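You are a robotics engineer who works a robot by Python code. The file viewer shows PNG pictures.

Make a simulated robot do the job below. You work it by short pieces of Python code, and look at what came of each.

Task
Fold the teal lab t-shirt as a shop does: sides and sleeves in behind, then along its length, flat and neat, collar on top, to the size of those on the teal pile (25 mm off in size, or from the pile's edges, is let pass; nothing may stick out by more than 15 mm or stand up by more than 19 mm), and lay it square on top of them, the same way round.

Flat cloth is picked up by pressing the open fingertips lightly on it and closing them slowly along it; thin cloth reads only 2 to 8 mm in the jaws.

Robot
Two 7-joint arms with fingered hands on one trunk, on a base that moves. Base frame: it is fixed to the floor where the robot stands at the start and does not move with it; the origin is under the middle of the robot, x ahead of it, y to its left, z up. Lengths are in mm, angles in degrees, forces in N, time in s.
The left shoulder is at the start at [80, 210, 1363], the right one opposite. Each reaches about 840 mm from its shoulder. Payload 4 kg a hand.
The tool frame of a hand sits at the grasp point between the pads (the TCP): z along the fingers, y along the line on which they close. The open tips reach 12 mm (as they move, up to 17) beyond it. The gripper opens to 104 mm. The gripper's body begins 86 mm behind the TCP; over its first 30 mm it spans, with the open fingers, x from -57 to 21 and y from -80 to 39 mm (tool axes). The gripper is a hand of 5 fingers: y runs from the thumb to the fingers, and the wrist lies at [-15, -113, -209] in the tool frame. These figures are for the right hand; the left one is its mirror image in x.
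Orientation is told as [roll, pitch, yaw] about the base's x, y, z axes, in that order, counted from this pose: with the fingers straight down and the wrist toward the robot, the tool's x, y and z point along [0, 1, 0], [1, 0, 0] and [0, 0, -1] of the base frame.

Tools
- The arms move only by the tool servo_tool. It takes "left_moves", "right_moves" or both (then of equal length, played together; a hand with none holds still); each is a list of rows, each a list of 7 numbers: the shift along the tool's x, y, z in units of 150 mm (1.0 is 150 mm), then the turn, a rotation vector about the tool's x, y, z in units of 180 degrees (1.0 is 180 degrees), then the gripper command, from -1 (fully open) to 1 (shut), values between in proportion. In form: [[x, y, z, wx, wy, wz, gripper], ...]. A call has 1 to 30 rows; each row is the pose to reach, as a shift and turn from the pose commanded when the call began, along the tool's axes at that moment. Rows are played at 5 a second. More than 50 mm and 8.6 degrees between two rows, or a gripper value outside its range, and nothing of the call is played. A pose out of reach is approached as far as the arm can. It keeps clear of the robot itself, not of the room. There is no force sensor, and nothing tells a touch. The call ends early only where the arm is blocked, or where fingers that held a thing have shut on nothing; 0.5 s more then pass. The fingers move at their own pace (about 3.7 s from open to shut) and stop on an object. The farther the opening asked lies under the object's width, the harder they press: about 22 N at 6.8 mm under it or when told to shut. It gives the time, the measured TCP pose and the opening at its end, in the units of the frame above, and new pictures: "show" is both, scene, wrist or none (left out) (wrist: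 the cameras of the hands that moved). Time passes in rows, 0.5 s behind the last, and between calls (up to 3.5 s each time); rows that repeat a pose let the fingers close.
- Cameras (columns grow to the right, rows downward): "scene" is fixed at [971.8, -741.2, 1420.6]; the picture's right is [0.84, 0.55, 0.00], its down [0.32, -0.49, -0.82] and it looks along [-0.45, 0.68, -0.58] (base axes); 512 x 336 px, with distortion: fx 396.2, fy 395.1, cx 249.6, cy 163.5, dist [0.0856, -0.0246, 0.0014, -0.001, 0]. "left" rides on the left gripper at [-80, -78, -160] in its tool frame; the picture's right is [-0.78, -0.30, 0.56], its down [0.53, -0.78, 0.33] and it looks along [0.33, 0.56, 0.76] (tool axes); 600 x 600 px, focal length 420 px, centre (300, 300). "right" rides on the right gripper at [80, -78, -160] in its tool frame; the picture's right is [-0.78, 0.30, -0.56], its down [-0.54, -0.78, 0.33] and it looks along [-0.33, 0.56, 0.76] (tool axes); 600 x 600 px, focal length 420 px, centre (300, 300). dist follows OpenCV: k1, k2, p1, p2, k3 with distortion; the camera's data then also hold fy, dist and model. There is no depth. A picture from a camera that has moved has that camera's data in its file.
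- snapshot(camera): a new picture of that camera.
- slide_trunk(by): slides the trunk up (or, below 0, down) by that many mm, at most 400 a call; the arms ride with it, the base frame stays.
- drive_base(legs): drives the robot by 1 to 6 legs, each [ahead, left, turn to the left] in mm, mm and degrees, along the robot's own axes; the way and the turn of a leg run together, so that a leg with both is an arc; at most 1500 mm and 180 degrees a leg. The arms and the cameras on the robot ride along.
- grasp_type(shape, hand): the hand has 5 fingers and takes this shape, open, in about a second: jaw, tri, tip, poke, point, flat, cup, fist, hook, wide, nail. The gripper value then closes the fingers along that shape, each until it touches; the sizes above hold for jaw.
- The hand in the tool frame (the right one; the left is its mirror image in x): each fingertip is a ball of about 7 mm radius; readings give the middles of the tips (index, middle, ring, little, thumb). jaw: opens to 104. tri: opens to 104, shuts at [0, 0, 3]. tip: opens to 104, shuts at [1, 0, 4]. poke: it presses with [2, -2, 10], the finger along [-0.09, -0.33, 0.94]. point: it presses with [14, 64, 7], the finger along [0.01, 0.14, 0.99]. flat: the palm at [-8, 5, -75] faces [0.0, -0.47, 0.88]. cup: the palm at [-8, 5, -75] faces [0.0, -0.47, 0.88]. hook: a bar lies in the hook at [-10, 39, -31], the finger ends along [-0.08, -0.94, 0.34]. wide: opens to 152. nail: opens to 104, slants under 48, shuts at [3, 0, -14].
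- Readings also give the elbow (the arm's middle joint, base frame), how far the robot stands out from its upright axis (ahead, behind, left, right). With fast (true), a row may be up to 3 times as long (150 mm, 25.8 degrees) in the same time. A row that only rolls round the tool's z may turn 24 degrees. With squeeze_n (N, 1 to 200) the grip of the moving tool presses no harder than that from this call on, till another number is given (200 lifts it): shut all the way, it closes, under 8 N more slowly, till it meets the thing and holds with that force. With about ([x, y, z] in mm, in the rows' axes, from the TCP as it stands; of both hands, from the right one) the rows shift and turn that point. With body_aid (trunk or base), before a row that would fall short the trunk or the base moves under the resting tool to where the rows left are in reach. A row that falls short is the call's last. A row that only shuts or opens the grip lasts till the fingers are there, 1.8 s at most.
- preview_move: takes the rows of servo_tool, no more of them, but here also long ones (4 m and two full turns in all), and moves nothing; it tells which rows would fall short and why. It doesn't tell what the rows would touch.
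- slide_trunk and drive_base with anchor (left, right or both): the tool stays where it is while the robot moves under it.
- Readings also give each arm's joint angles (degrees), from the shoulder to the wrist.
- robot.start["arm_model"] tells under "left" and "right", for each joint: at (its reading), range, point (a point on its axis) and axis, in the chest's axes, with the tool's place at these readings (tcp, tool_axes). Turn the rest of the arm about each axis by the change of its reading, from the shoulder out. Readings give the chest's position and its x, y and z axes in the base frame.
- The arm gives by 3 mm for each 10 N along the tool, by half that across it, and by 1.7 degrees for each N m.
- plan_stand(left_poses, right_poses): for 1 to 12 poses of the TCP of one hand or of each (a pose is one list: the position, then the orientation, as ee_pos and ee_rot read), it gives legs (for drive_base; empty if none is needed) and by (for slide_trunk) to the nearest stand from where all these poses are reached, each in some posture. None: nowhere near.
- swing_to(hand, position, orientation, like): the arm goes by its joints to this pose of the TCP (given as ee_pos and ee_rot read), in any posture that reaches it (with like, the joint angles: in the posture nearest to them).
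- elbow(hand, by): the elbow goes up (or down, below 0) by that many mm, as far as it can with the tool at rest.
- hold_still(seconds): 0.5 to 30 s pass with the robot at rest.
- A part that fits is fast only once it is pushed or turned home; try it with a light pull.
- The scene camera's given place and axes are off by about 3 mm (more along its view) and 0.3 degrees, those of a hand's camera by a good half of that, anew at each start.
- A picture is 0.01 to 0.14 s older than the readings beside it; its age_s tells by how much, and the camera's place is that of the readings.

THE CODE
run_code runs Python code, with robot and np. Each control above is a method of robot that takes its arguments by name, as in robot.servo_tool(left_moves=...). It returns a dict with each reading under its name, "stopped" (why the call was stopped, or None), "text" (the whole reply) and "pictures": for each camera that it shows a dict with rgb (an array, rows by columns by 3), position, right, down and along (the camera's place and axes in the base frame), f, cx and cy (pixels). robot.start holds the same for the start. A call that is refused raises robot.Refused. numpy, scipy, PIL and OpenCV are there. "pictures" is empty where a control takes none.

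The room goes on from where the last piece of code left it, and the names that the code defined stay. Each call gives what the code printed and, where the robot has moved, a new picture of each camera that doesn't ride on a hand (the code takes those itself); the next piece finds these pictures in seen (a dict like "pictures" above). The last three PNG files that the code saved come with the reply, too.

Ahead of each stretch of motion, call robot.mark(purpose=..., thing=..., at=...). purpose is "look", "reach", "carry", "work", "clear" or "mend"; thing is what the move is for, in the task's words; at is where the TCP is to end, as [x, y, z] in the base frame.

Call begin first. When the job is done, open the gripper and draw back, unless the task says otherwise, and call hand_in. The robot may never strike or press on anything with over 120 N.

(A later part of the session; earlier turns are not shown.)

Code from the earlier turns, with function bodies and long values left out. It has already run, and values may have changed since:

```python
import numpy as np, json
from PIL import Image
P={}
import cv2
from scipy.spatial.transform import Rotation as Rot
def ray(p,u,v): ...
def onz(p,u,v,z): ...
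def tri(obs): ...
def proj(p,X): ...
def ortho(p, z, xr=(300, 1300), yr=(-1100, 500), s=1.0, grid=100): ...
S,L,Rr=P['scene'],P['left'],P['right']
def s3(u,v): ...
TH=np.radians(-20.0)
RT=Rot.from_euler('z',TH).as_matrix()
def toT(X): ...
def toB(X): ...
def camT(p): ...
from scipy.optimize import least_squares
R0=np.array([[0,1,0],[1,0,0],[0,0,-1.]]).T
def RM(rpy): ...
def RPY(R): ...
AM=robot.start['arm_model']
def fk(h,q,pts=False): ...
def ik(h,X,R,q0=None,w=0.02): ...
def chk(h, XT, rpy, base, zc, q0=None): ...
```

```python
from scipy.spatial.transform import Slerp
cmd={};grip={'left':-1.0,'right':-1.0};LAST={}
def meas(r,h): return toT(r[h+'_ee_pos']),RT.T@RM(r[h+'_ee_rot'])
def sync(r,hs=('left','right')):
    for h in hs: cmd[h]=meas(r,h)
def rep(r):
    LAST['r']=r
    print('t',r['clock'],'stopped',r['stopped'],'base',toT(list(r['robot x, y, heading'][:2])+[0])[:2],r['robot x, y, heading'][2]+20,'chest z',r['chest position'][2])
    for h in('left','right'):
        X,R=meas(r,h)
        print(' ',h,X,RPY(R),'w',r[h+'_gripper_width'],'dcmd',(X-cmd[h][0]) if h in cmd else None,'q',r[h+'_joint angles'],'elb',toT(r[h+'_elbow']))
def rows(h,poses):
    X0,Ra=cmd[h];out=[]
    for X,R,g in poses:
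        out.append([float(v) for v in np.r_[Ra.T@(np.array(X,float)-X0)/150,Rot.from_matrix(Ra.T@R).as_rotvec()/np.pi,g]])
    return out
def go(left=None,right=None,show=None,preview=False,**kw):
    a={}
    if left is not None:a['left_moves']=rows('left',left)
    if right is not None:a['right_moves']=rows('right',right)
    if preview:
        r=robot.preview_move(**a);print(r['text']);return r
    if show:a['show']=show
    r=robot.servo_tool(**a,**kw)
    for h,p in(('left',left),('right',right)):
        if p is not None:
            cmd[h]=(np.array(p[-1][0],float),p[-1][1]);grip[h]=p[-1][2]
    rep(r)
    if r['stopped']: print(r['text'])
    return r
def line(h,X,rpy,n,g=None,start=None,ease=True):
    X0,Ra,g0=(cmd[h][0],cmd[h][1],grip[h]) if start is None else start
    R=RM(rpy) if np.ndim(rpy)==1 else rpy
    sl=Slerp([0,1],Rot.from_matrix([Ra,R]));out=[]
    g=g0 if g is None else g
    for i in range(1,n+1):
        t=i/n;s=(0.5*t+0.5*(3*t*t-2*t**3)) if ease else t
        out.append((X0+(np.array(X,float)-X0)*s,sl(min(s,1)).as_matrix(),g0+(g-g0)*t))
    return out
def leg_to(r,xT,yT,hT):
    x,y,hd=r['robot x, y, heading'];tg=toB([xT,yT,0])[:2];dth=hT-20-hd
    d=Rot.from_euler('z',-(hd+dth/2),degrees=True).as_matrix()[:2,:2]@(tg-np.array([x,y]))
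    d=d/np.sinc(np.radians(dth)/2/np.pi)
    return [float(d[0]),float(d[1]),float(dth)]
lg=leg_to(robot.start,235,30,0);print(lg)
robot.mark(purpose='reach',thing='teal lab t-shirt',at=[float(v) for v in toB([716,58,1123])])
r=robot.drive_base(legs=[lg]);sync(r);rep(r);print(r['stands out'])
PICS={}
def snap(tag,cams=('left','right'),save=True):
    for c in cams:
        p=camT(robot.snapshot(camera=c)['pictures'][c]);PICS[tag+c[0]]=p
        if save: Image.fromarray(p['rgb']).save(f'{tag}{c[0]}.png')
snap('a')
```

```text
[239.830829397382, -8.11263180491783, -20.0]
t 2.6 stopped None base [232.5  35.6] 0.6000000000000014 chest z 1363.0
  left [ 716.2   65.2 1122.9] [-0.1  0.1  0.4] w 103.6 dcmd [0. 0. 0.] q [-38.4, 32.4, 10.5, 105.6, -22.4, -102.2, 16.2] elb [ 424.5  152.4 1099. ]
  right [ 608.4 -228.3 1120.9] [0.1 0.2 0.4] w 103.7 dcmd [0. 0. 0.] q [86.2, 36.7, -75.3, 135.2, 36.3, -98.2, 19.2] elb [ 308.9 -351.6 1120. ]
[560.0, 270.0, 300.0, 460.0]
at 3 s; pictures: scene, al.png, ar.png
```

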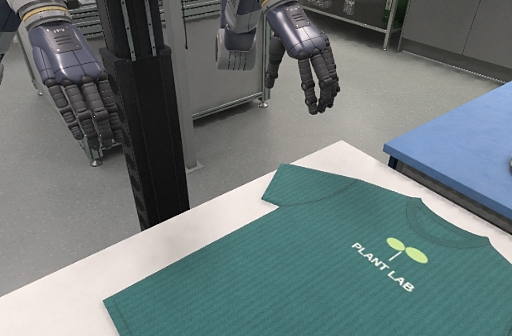

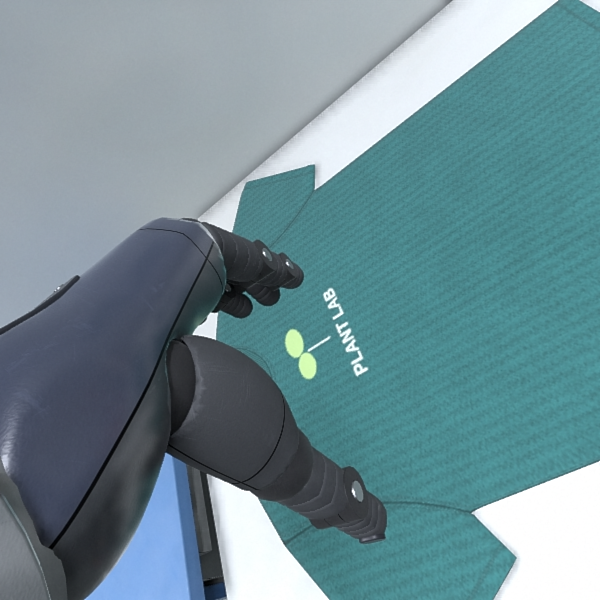

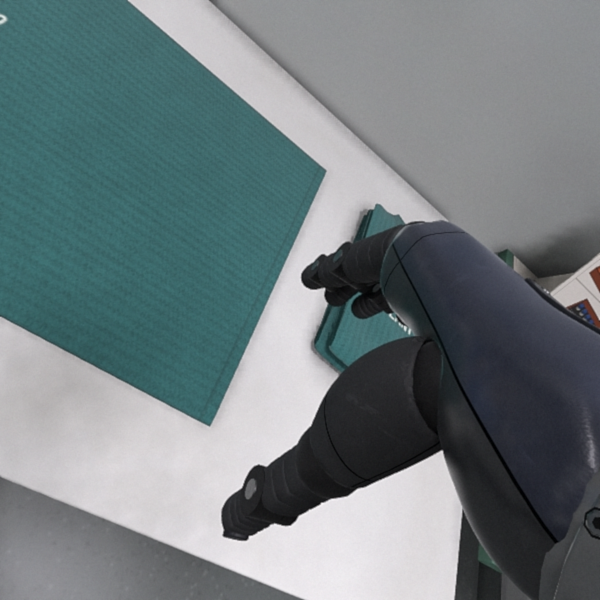

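```python
Image.fromarray(ortho(PICS['ar'],803,xr=(450,1350),yr=(-1100,200),s=1.0,grid=100)).save('o1.png')
Image.fromarray(ortho(PICS['al'],806,xr=(450,1350),yr=(-500,500),s=1.0,grid=100)).save('o2.png')
```

```text
at 3 s; pictures: o1.png, o2.png
```

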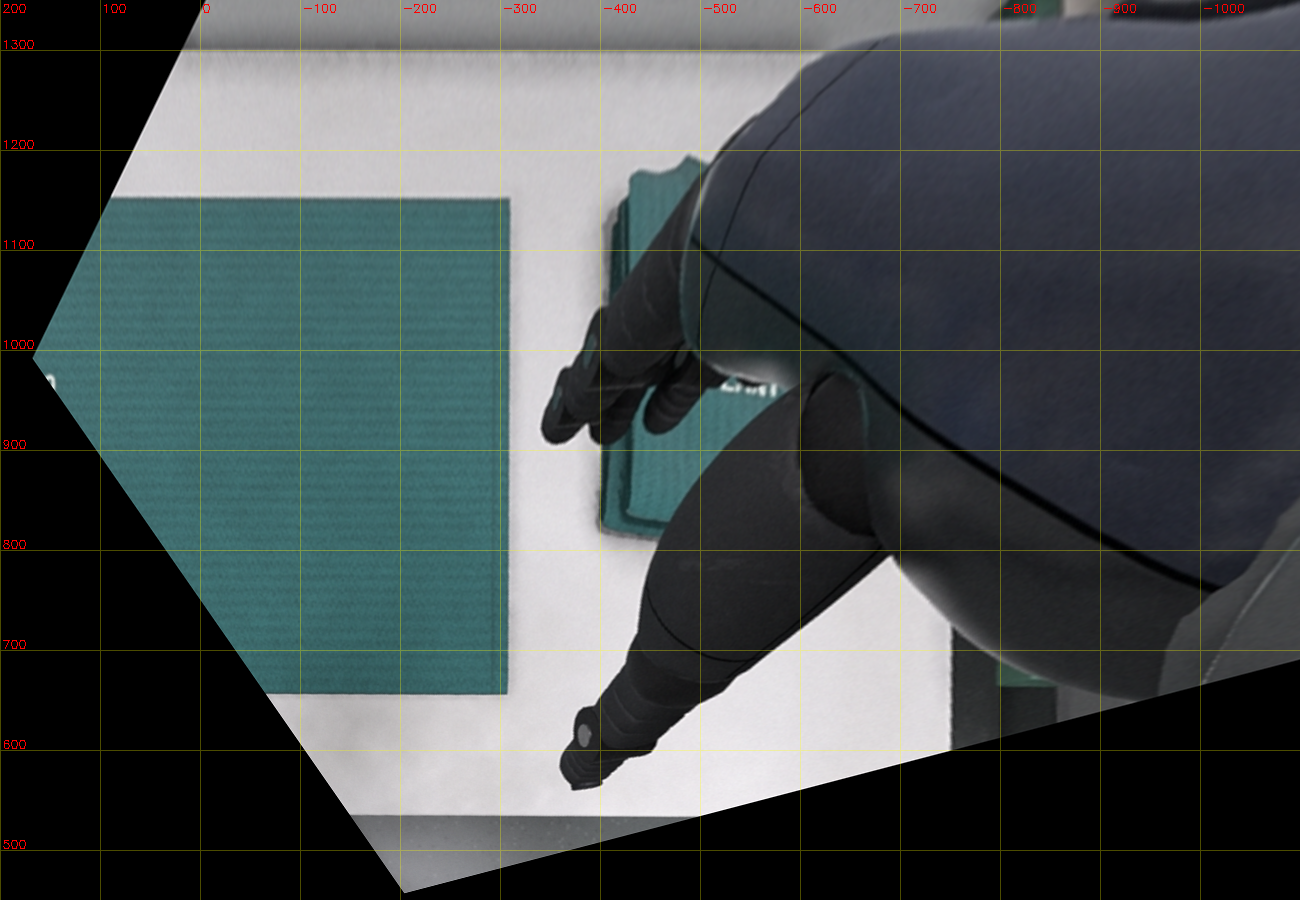

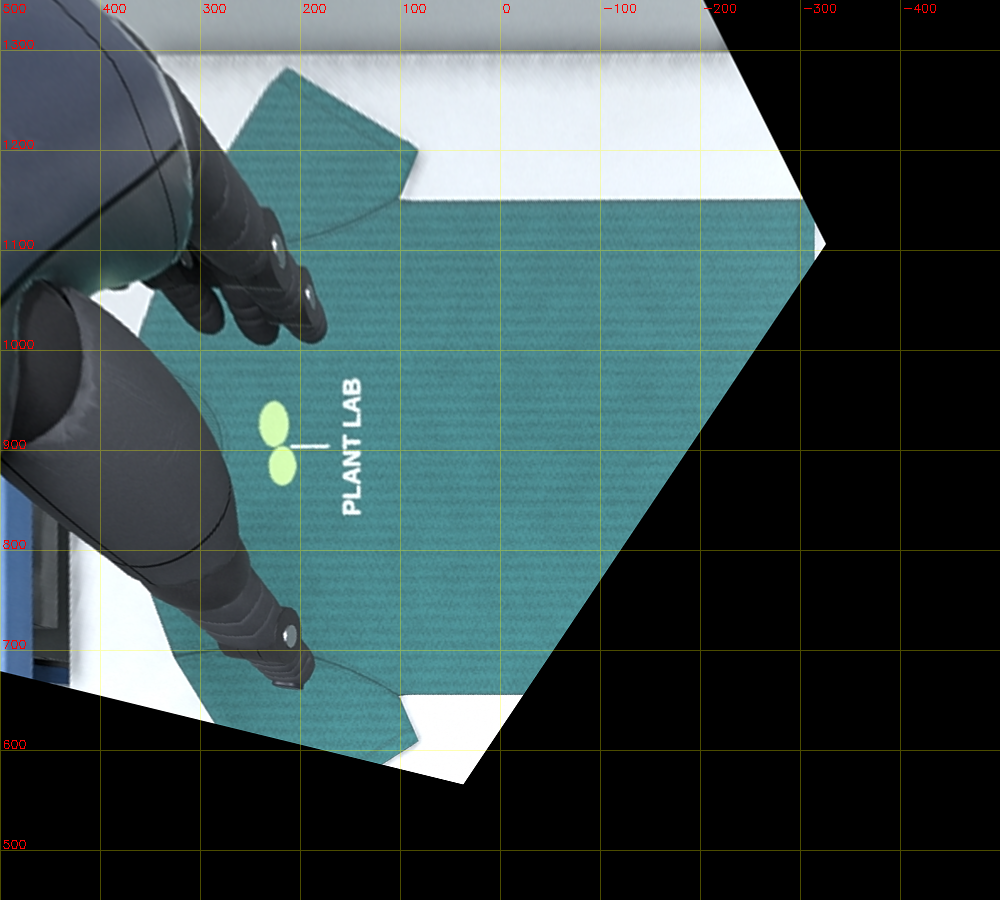

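```python
CAM={}
for h,k in(('left','al'),('right','ar')):
    X,R=meas(LAST['r'],h);p=PICS[k]
    CAM[h]={kk:R.T@(p[kk]-(X if kk=='position' else 0)) for kk in('position','right','down','along')}
print(CAM)
def camat(h,X,R):
    c=CAM[h];return dict(position=np.array(X)+R@c['position'],right=R@c['right'],down=R@c['down'],along=R@c['along'],f=419.5,cx=300,cy=300)
pile=np.array([[810,-400,803],[1160,-400,840],[1160,-700,840],[810,-700,803],[810,-400,803]])
ims=[]
for X,rpy in [((700,-330,1120),(0,0,-35)),((740,-400,1120),(0,0,-30)),((720,-360,1120),(0,0,-45)),((760,-420,1120),(0,5,-40))]:
    c=camat('right',X,RM(rpy));u,v=proj(c,pile);im=PICS['ar']['rgb'].copy()
    cv2.polylines(im,[np.stack([u,v],1).astype(np.int32)],False,(255,0,0),2);ims.append(im)
    print(chk('right',X,rpy,(232,35,0.6),1363))
Image.fromarray(np.vstack([np.hstack(ims[:2]),np.hstack(ims[2:])])).save('o1.png')
```

```text
{'left': {'position': array([ -80.8,  -78.2, -158.7]), 'right': array([-0.8, -0.3,  0.6]), 'down': array([ 0.5, -0.8,  0.3]), 'along': array([0.3, 0.6, 0.8])}, 'right': {'position': array([  80.5,  -77.6, -160.2]), 'right': array([-0.8,  0.3, -0.6]), 'down': array([-0.5, -0.8,  0.3]), 'along': array([-0.3,  0.6,  0.8])}}
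(array([ 68.9,  47.9, -64.1, 111. ,  22.3, -98.8,  45. ]), np.float64(0.0064717153449208465), array([ 375.6, -380.9, 1156.1]))
(array([ 70.6,  54.3, -60.4,  95.8,  31.5, -86.5,  32.1]), np.float64(0.006942181166201133), array([ 377. , -402.3, 1180.5]))
(array([ 65.2,  51.2, -62.2, 103.4,  19.7, -99.7,  51.9]), np.float64(0.007655374006361955), array([ 393.8, -386.5, 1168.6]))
(array([ 64. ,  60.1, -58.4,  84.6,  32.1, -90.1,  39.9]), np.float64(0.00947875118468168), array([ 410.8, -408.5, 1205.2]))
at 3 s; pictures: o1.png
```

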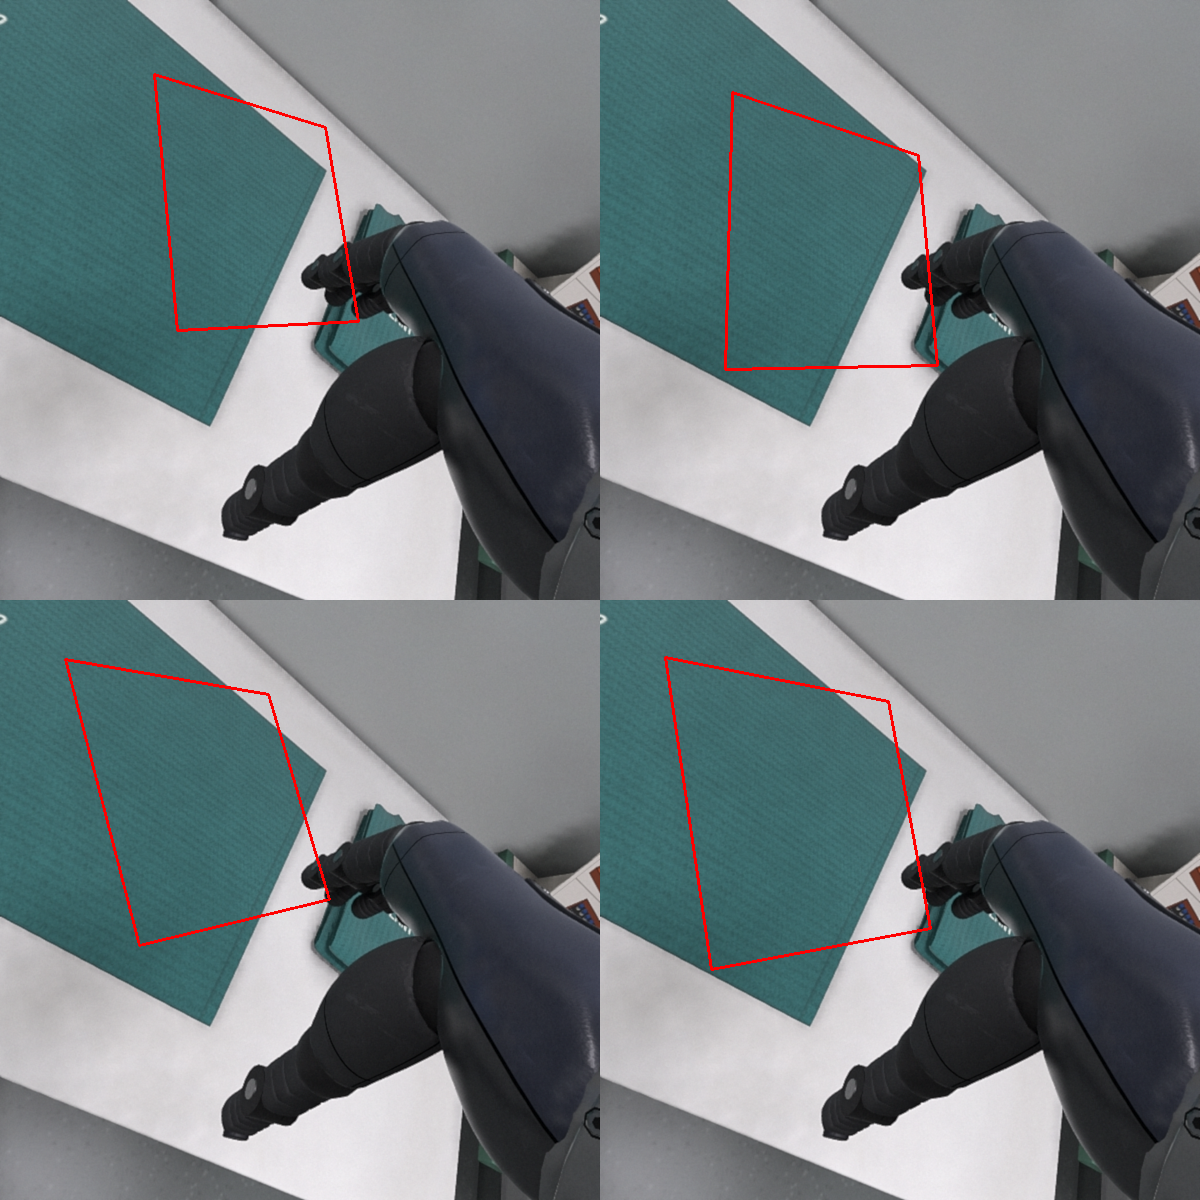

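```python
def mark(purpose,thing,XT): robot.mark(purpose=purpose,thing=thing,at=[round(float(v),1) for v in toB(XT)])
mark('look','teal pile',(730,-385,1110))
r=go(left=line('left',(750,290,1020),(0,0,0),9),right=line('right',(730,-385,1110),(0,0,-40),9))
snap('b')
Image.fromarray(ortho(PICS['br'],835,xr=(700,1300),yr=(-250,-850)[::-1],s=2.0,grid=50)).save('o1.png')
```

```text
t 5.7 stopped None base [232.3  35.6] 0.6000000000000014 chest z 1363.3
  left [ 749.   290.6 1020.6] [-0.1  0.2 -0.1] w 103.6 dcmd [-1.   0.6  0.6] q [-10.9, 19.2, 26.3, 100.6, 2.0, -82.4, -16.9] elb [ 392.3  220.5 1074. ]
  right [ 729.  -383.6 1110.7] [  0.   -0.1 -40. ] w 103.7 dcmd [-1.   1.4  0.7] q [68.0, 49.3, -60.4, 101.6, 21.1, -94.0, 42.9] elb [ 383.2 -386.2 1160. ]
at 6 s; pictures: scene, bl.png, br.png, o1.png
```

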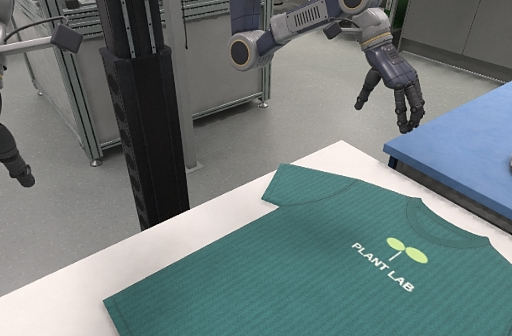

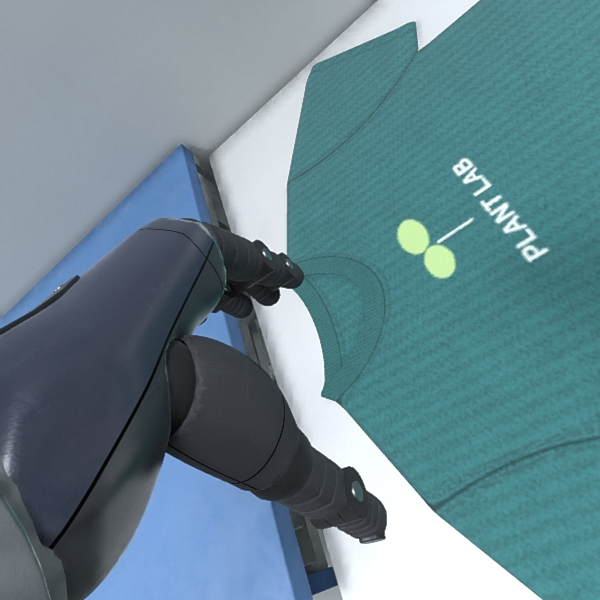

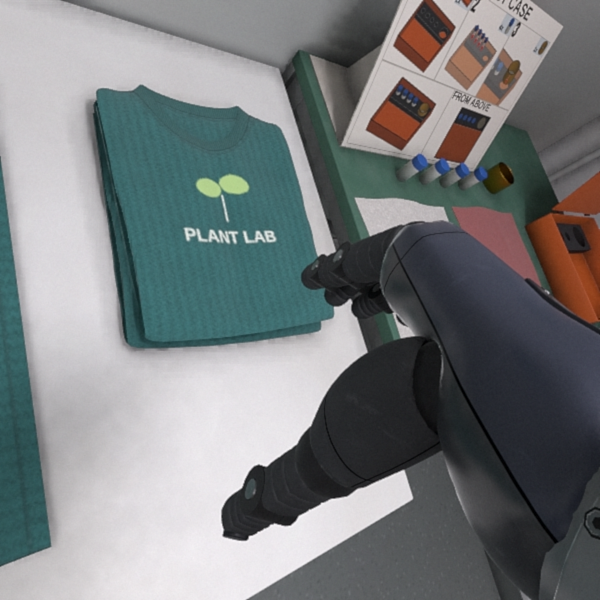

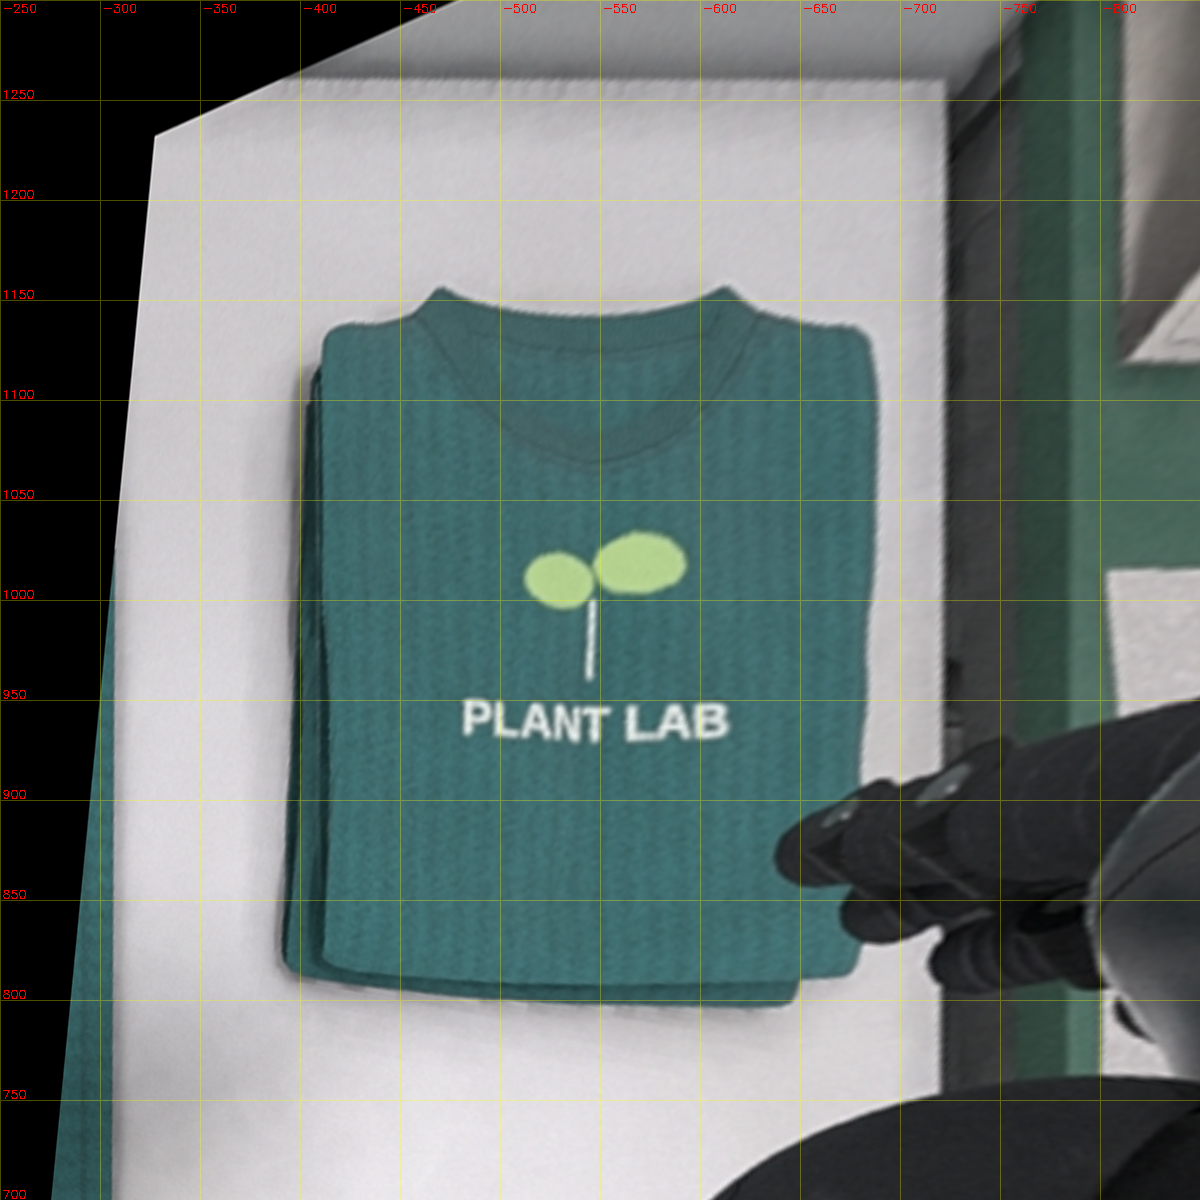

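```python
def crop(k,box,s=6):
    im=Image.fromarray(PICS[k]['rgb']).crop(box);return im.resize((im.width*s,im.height*s),Image.BICUBIC)
crop('ar',(300,190,430,380),6).save('c1.png');crop('br',(80,70,350,360),4).save('c2.png')
A,B=PICS['ar'],PICS['br']
print(tri([(A,378,204),(B,141,85)]))
print(tri([(A,326,348),(B,146,337)]))
print(tri([(A,210,425.5),(B,51,547)]))
for k in('left','right','scene'): PICS['0'+k[0]]=camT(P[k])
print(tri([(A,210,425.5),(B,51,547),(PICS['0s'],*s3(310,902)[1:])]))
print(tri([(PICS['bl'],412,237),(PICS['al'],294,344),(PICS['0l'],392,110),(PICS['0s'],*s3(1251,765)[1:]),(PICS['0r'],220,62)]))
```

```text
(array([1262.2, -495.5,  734.7]), [20.9, 20.9])
(array([ 827.5, -418.5,  812.3]), [1.2, 1.2])
(array([ 656.5, -307.4,  803.8]), [0.5, 0.5])
(array([ 656.2, -306.4,  807.2]), [0.6, 1.3, 0.8])
(array([926.3, 228.5, 806.9]), [0.6, 2.7, 1.7, 2.8, 1.0])
at 6 s; pictures: c1.png, c2.png
```

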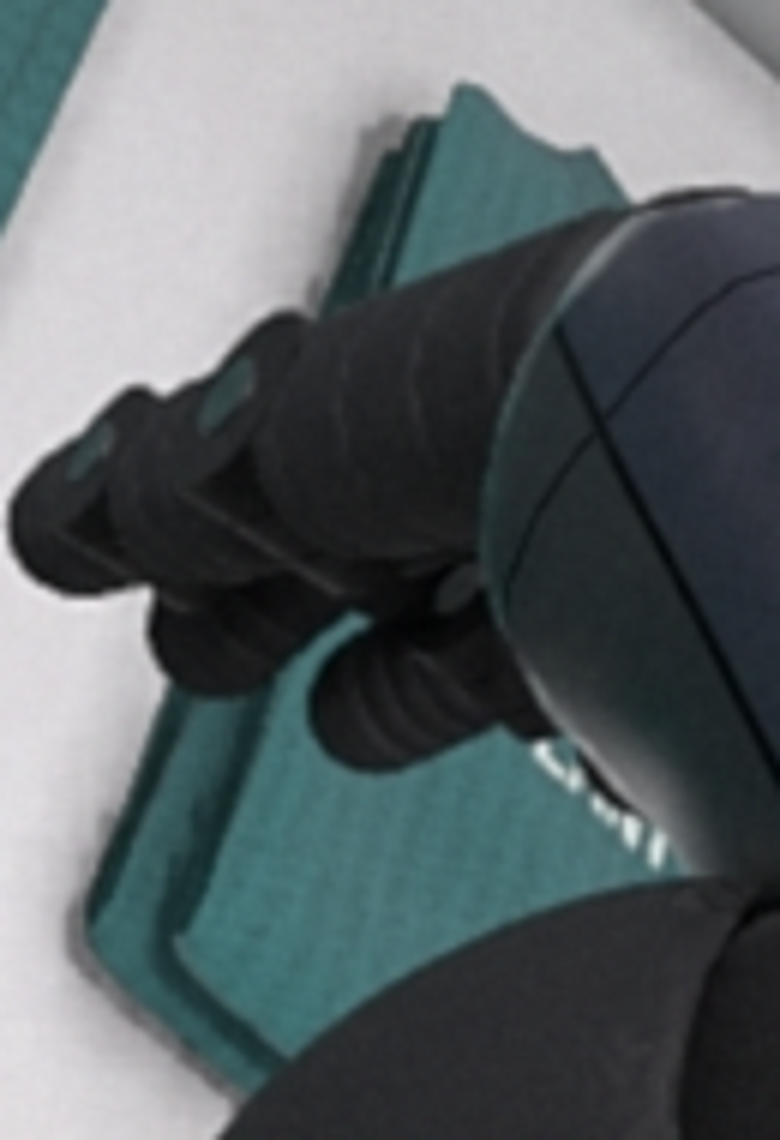

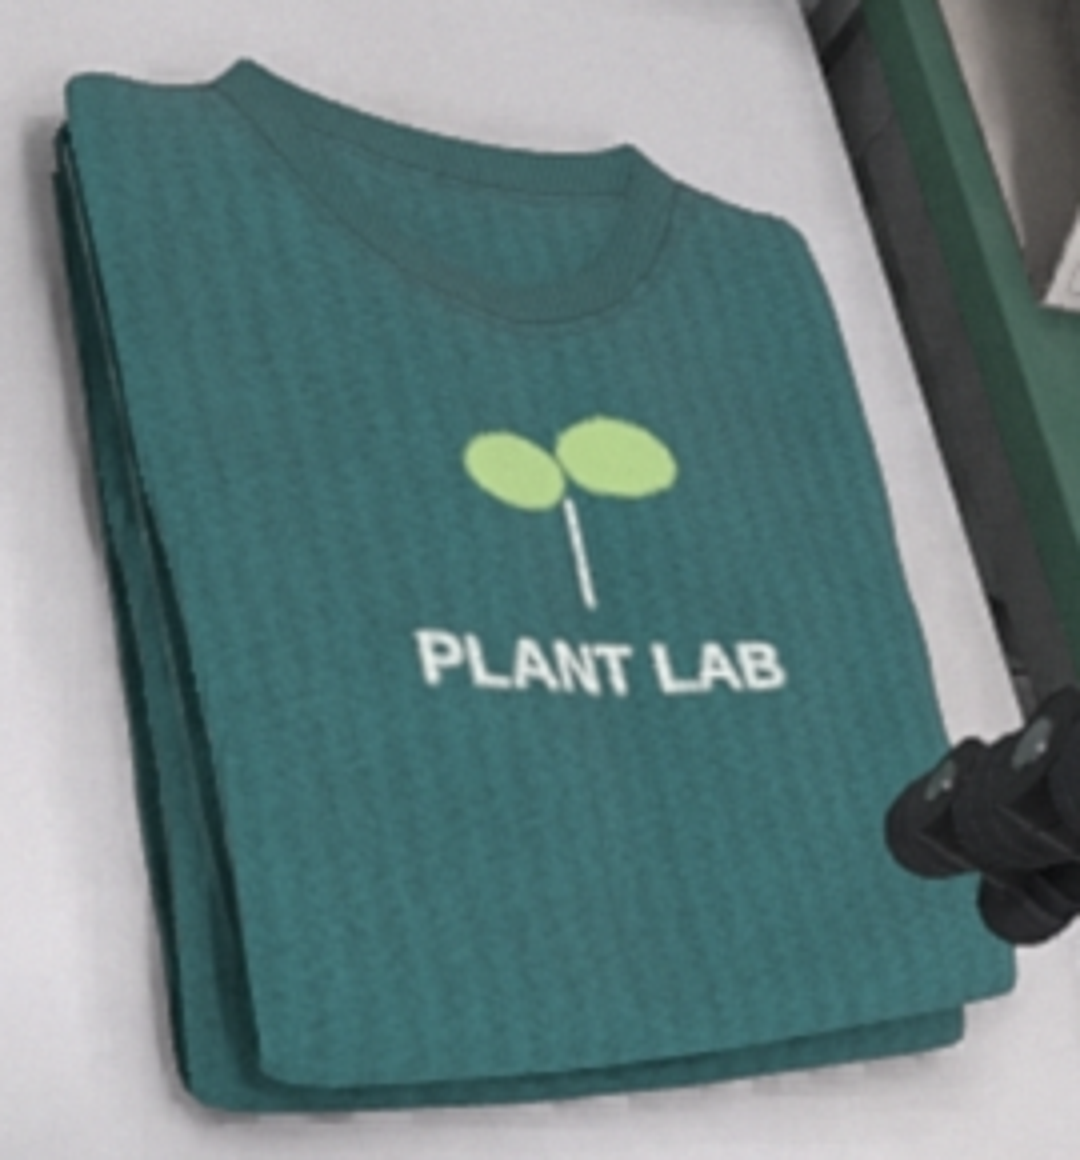

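```python
print(tri([(A,398.3,214.5),(B,140.8,84.5)]))
print(tri([(A,376.8,203.5),(B,97.5,88.5)]))
print(tri([(A,329,346),(B,146,337)]))
ims=[]
for z in(815,825,835):
    a=ortho(A,z,xr=(780,1200),yr=(-620,-370),s=2,grid=0);b=ortho(B,z,xr=(780,1200),yr=(-620,-370),s=2,grid=0)
    ims.append(np.stack([a[...,1],b[...,1],b[...,1]],-1))
Image.fromarray(np.hstack(ims)).save('c1.png')
```

```text
(array([1174.1, -477.5,  817.1]), [0.3, 0.3])
(array([1140.4, -416.3,  829. ]), [0.2, 0.2])
(array([ 824.2, -414. ,  826.4]), [1.1, 1.1])
at 6 s; pictures: c1.png
```

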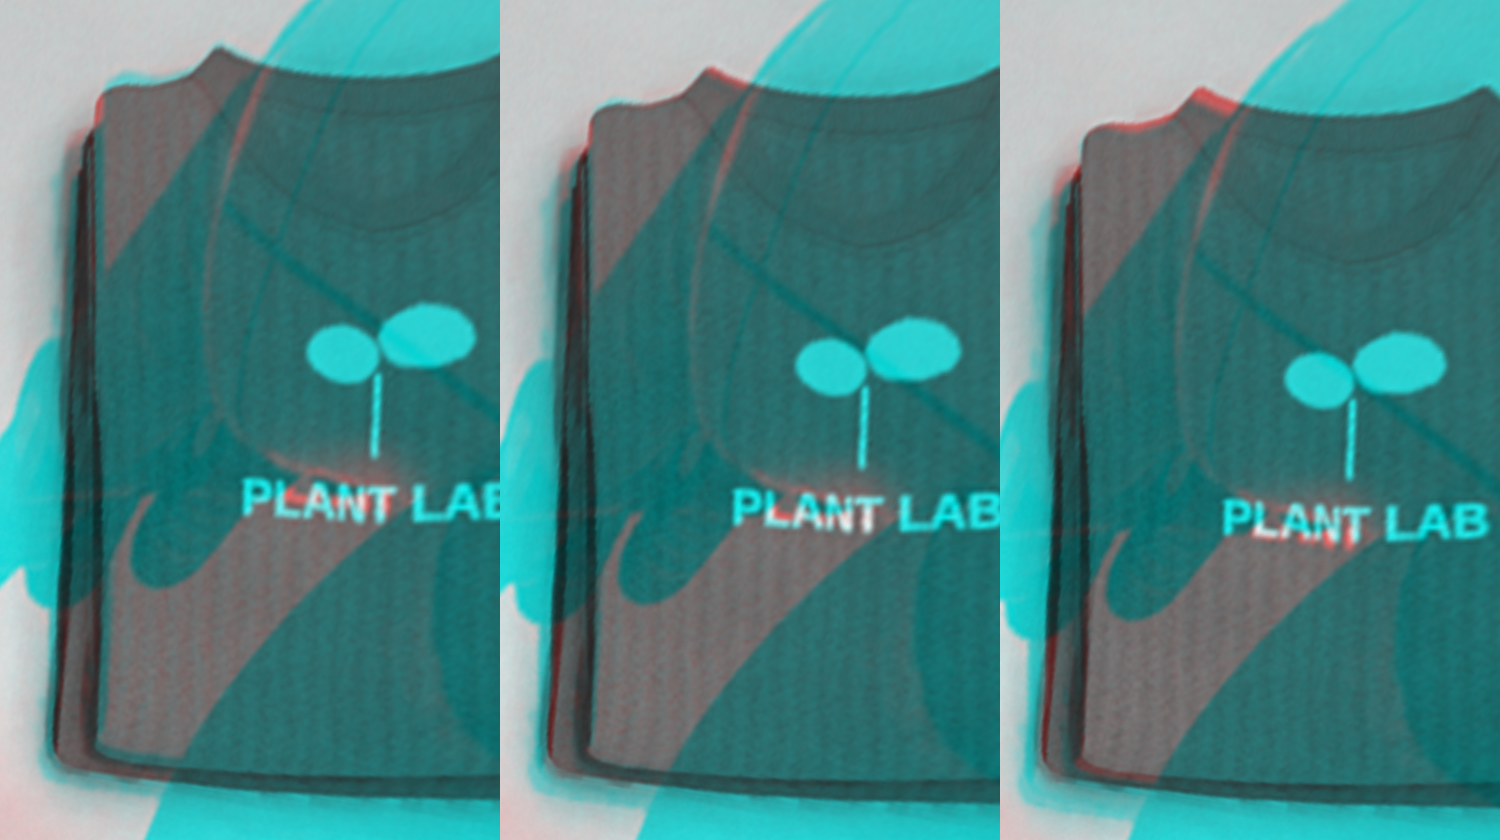

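```python
def G(w): return float(np.clip(1-2*w/104.,-1,1))
mark('reach','teal lab t-shirt, near fold line at shoulder and hem',(764,-282,820))
r=go(left=line('left',(764,328,832),(0,0,0),13,G(50)),right=line('right',(764,-282,832),(0,0,0),13,G(50)))
print(r['left_fingertips'],r['right_fingertips'])
snap('c')
```

```text
t 8.8 stopped None base [232.3  35.6] 0.6000000000000014 chest z 1362.8
  left [762.6 329.7 832.7] [-0.1  0.2 -0. ] w 44.2 dcmd [-1.4  1.7  0.7] q [-5.0, 14.6, 28.6, 68.5, 10.9, -48.0, -30.2] elb [ 370.5  230.6 1068. ]
  right [ 762.5 -280.2  833.2] [-0.1  0.3 -0.2] w 49.1 dcmd [-1.5  1.8  1.2] q [68.5, 32.0, -83.7, 68.0, 28.2, -38.1, 7.7] elb [ 356.  -329.1 1107. ]
[[-5.5, 29.3, 3.7], [11.1, 31.1, 4.7], [27.3, 33.2, -0.1], [41.6, 34.2, -11.8], [-0.4, -26.0, 2.8]] [[6.3, 31.0, 4.2], [-11.7, 32.1, 3.5], [-26.9, 32.3, -0.3], [-41.8, 34.0, -12.1], [0.0, -32.2, 2.9]]
at 9 s; pictures: scene, cl.png, cr.png
```

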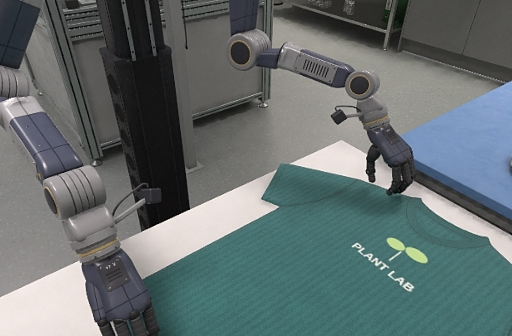

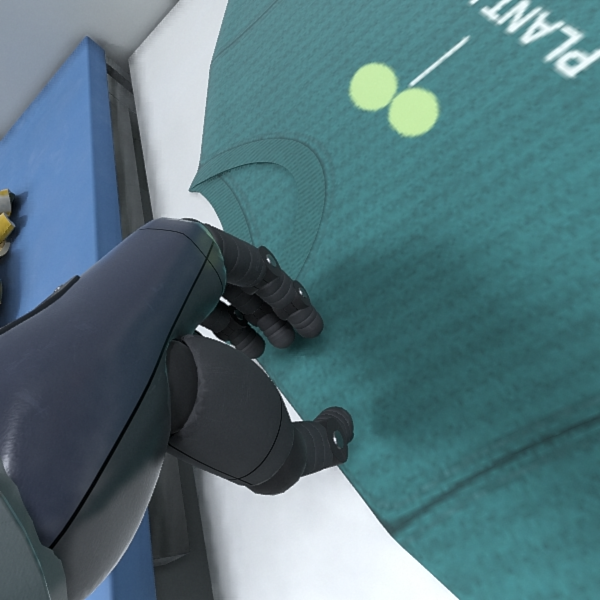

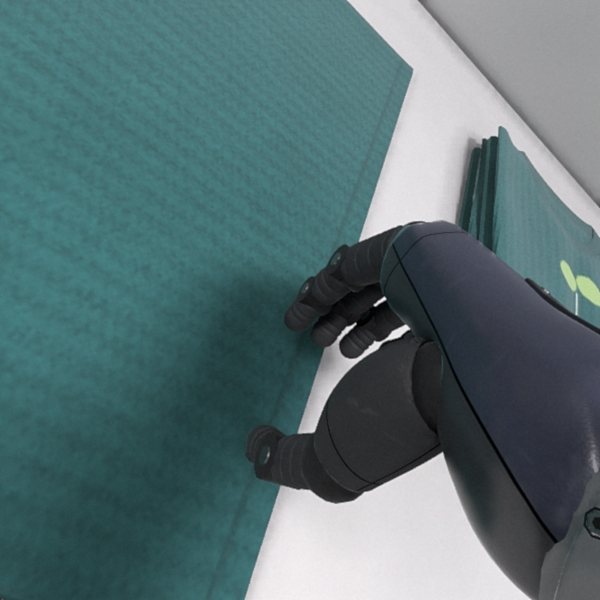

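```python
def cen(k,u,v,rad=35):
    im=PICS[k]['rgb'].astype(float);m=((im[...,0]>130)&(im[...,1]>im[...,2]+25)).astype(np.uint8)
    ys,xs=np.nonzero(m);s=(abs(xs-u)<rad*2)&(abs(ys-v)<rad*2);return xs[s].mean(),ys[s].mean()
print(tri([(PICS['cl'],373,87),(PICS['bl'],412,237)]),tri([(PICS['cl'],413,113),(PICS['bl'],439,262)]))
print(tri([(PICS['cl'],189.5,189.5),(PICS['0l'],305,130)]),tri([(PICS['cl'],388,532),(PICS['bl'],434,511)]))
print(tri([(PICS['cr'],413,69),(PICS['ar'],326,171)]))
def sweep(k1,k2,xr,yr,zs):
    out=[]
    for z in zs:
        g=[]
        for k in(k1,k2):
            a=ortho(PICS[k],z,xr=xr,yr=yr,s=1,grid=0).astype('f4').mean(-1);a=cv2.GaussianBlur(a,(0,0),1.2)-cv2.GaussianBlur(a,(0,0),6);g.append(a/a.std())
        out.append((g[0]*g[1]).mean())
    return zs[int(np.argmax(out))],round(float(max(out)),2)
zs=np.arange(796,816,0.5)
print(sweep('cl','bl',(700,800),(200,290),zs),sweep('cl','bl',(850,960),(150,260),zs),sweep('cr','ar',(700,820),(-260,-200),zs),sweep('cr','ar',(900,1100),(-330,-200),zs))
Image.fromarray(np.hstack([ortho(PICS['cl'],805,xr=(650,1000),yr=(200,450),s=2.4,grid=50),ortho(PICS['cr'],805,xr=(650,1000),yr=(-400,-150),s=2.4,grid=50)])).save('o1.png')
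```

```text
(array([929.4, 229.1, 803.1]), [0.0, 0.0]) (array([887. , 220.7, 803.1]), [0.2, 0.2])
(array([989. , 392.3, 798.9]), [0.9, 0.9]) (array([694.1, 325.4, 817. ]), [0.8, 0.8])
(array([1146.8, -308.9,  805.5]), [0.1, 0.1])
(np.float64(803.5), 0.22) (np.float64(804.0), 0.82) (np.float64(801.0), 0.76) (np.float64(806.5), 0.81)
at 9 s; pictures: o1.png
```

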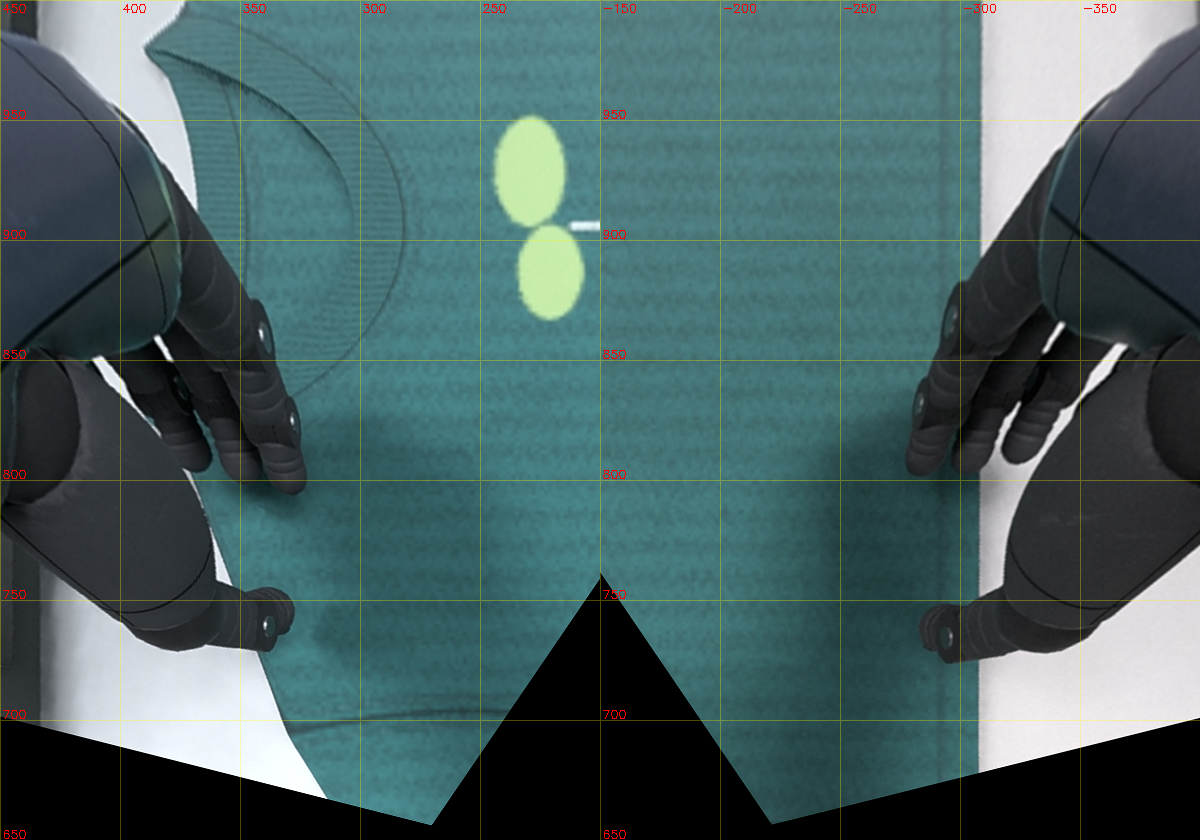

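```python
mark('reach','teal lab t-shirt, near fold line at shoulder and hem',(764,-282,812))
r=go(left=line('left',(765.5,326,811.5),(0,0,0),4),right=line('right',(765.5,-283,811.5),(0,0,0),4))
print(r['left_fingertips'],r['right_fingertips'])
snap('d')
```

```text
t 9.9 stopped None base [232.3  35.6] 0.6000000000000014 chest z 1362.9
  left [765.3 327.3 814.2] [-0.1  0.  -0. ] w 49.3 dcmd [-0.2  1.3  2.7] q [-4.5, 15.4, 28.4, 63.9, 11.5, -44.1, -31.4] elb [ 374.9  230.1 1069. ]
  right [ 764.7 -281.2  813.7] [-0.1  0.2 -0.2] w 49.8 dcmd [-0.8  1.8  2.2] q [65.8, 31.8, -82.8, 63.0, 29.0, -34.1, 6.9] elb [ 362.3 -325.7 1107. ]
[[-5.7, 31.9, 3.8], [11.1, 31.1, 4.7], [27.3, 33.2, -0.1], [41.6, 34.2, -11.8], [0.3, -32.6, 2.7]] [[6.3, 31.0, 4.2], [-10.8, 30.6, 4.3], [-26.9, 32.3, -0.3], [-41.8, 34.0, -12.1], [0.3, -33.6, 3.2]]
at 10 s; pictures: scene, dl.png, dr.png
```

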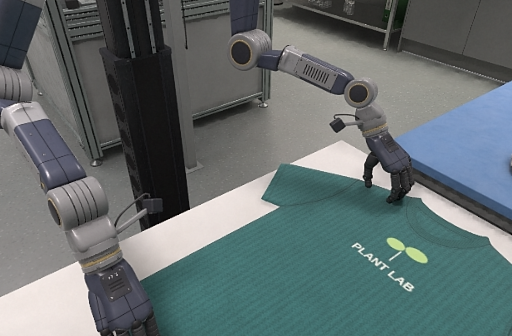

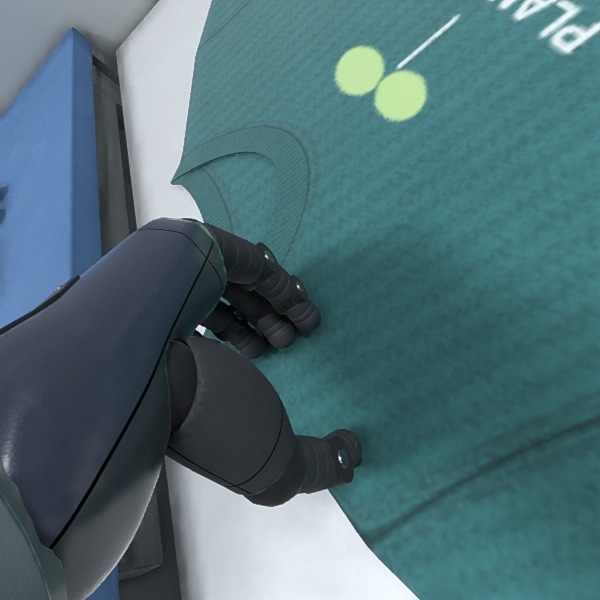

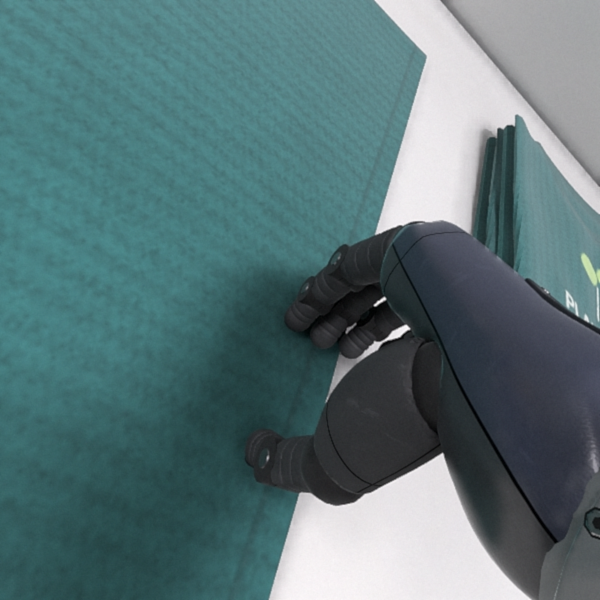

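```python
mark('work','teal lab t-shirt, pinch at the near fold line',(764,-282,812))
def closing(h,X,rpy,n=12,hold=2):
    a=line(h,X,rpy,2);out=[];g0=grip[h]
    for i in range(n+hold):
        p=a[min(i,1)];out.append((p[0],p[1],g0+(1-g0)*min(1,(i+1)/n)))
    return out
r=go(left=closing('left',(765.5,326,810.5),(0,-1.5,0)),right=closing('right',(765.5,-283,810),(0,-1.5,0)))
print(r['left_fingertips'],r['right_fingertips'])
snap('e')
```

```text
t 15.4 stopped None base [232.3  35.6] 0.6000000000000014 chest z 1362.8
  left [765.1 327.5 813.3] [ 0.1 -1.8 -0. ] w 9.1 dcmd [-0.4  1.5  2.8] q [-4.7, 14.3, 28.3, 64.2, 13.3, -41.9, -32.6] elb [ 369.5  230.3 1068. ]
  right [ 764.5 -281.6  813. ] [ 0.2 -1.8 -0.2] w 7.1 dcmd [-1.   1.4  3. ] q [67.6, 30.7, -83.4, 63.3, 28.8, -31.7, 5.8] elb [ 355.8 -322.8 1104. ]
[[-5.7, 11.9, 3.9], [10.4, 11.4, 3.3], [27.2, 8.7, 0.1], [43.1, 8.8, -11.8], [-1.5, -3.5, 0.2]] [[6.2, 12.1, 3.7], [-11.0, 11.6, 2.8], [-28.4, 7.2, 0.4], [-42.6, 7.5, -12.2], [0.6, -2.7, 0.5]]
at 15 s; pictures: scene, el.png, er.png
```

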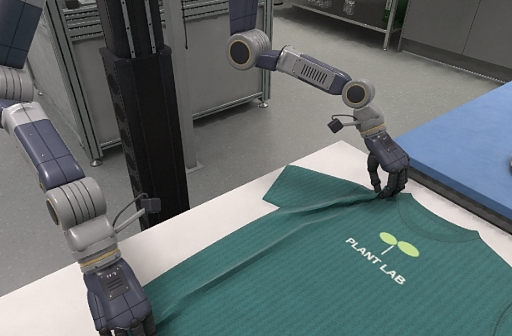

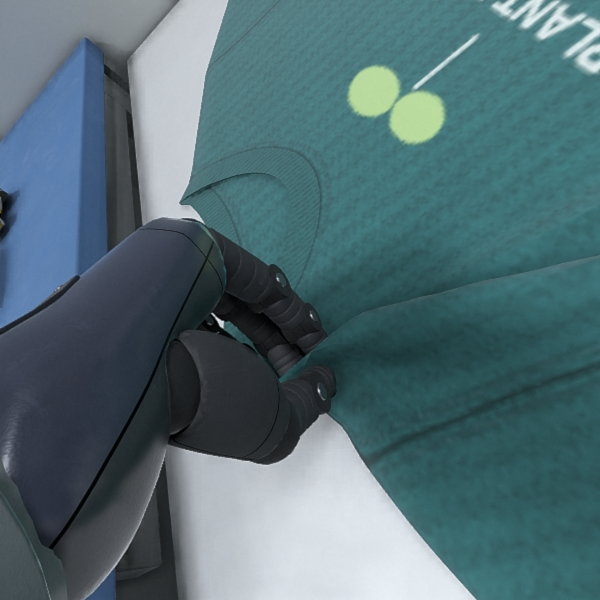

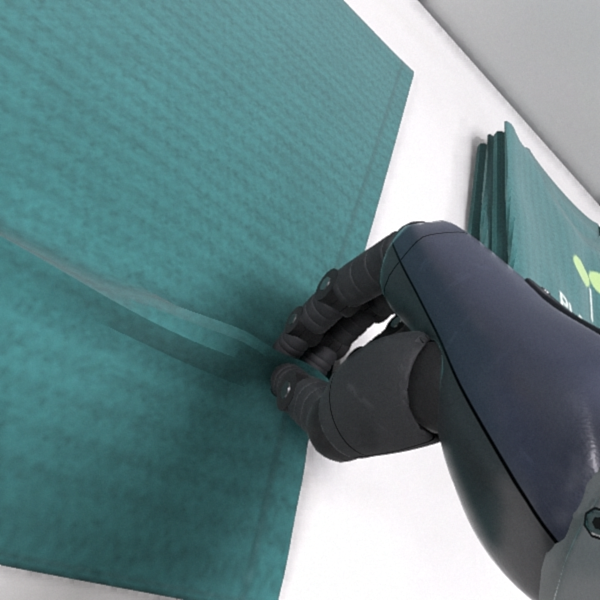

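```python
mark('work','teal lab t-shirt, lift by the near fold line',(760,-284,950))
r=go(left=line('left',(762,327,950),(0,-8,0),8),right=line('right',(762,-284,950),(0,-8,0),8))
snap('f',('left','right','scene'),save=False)
def big(k,s=3,box=None,name=None):
    im=Image.fromarray(PICS[k]['rgb'])
    if box: im=im.crop(box)
    im=im.resize((int(im.width*s),int(im.height*s)),Image.LANCZOS);im.save(name or f'{k}_big.png')
def pair(tag): Image.fromarray(np.hstack([PICS[tag+'l']['rgb'],PICS[tag+'r']['rgb']])).save(f'{tag}_pair.png')
big('fs');pair('f')
```

```text
t 17.5 stopped None base [232.3  35.6] 0.6000000000000014 chest z 1362.4
  left [760.6 328.6 950.3] [ 0.2 -7.9 -0.2] w 6.6 dcmd [-1.4  1.6  0.3] q [-5.9, 10.6, 27.3, 92.0, 13.2, -59.9, -25.8] elb [ 349.9  231.6 1064. ]
  right [ 760.1 -282.3  951.3] [-0.1 -7.9 -0. ] w 4.9 dcmd [-1.9  1.7  1.3] q [81.4, 31.9, -84.7, 91.2, 26.9, -49.1, 6.8] elb [ 320.4 -333.5 1107. ]
at 18 s; pictures: scene, fs_big.png, f_pair.png
```

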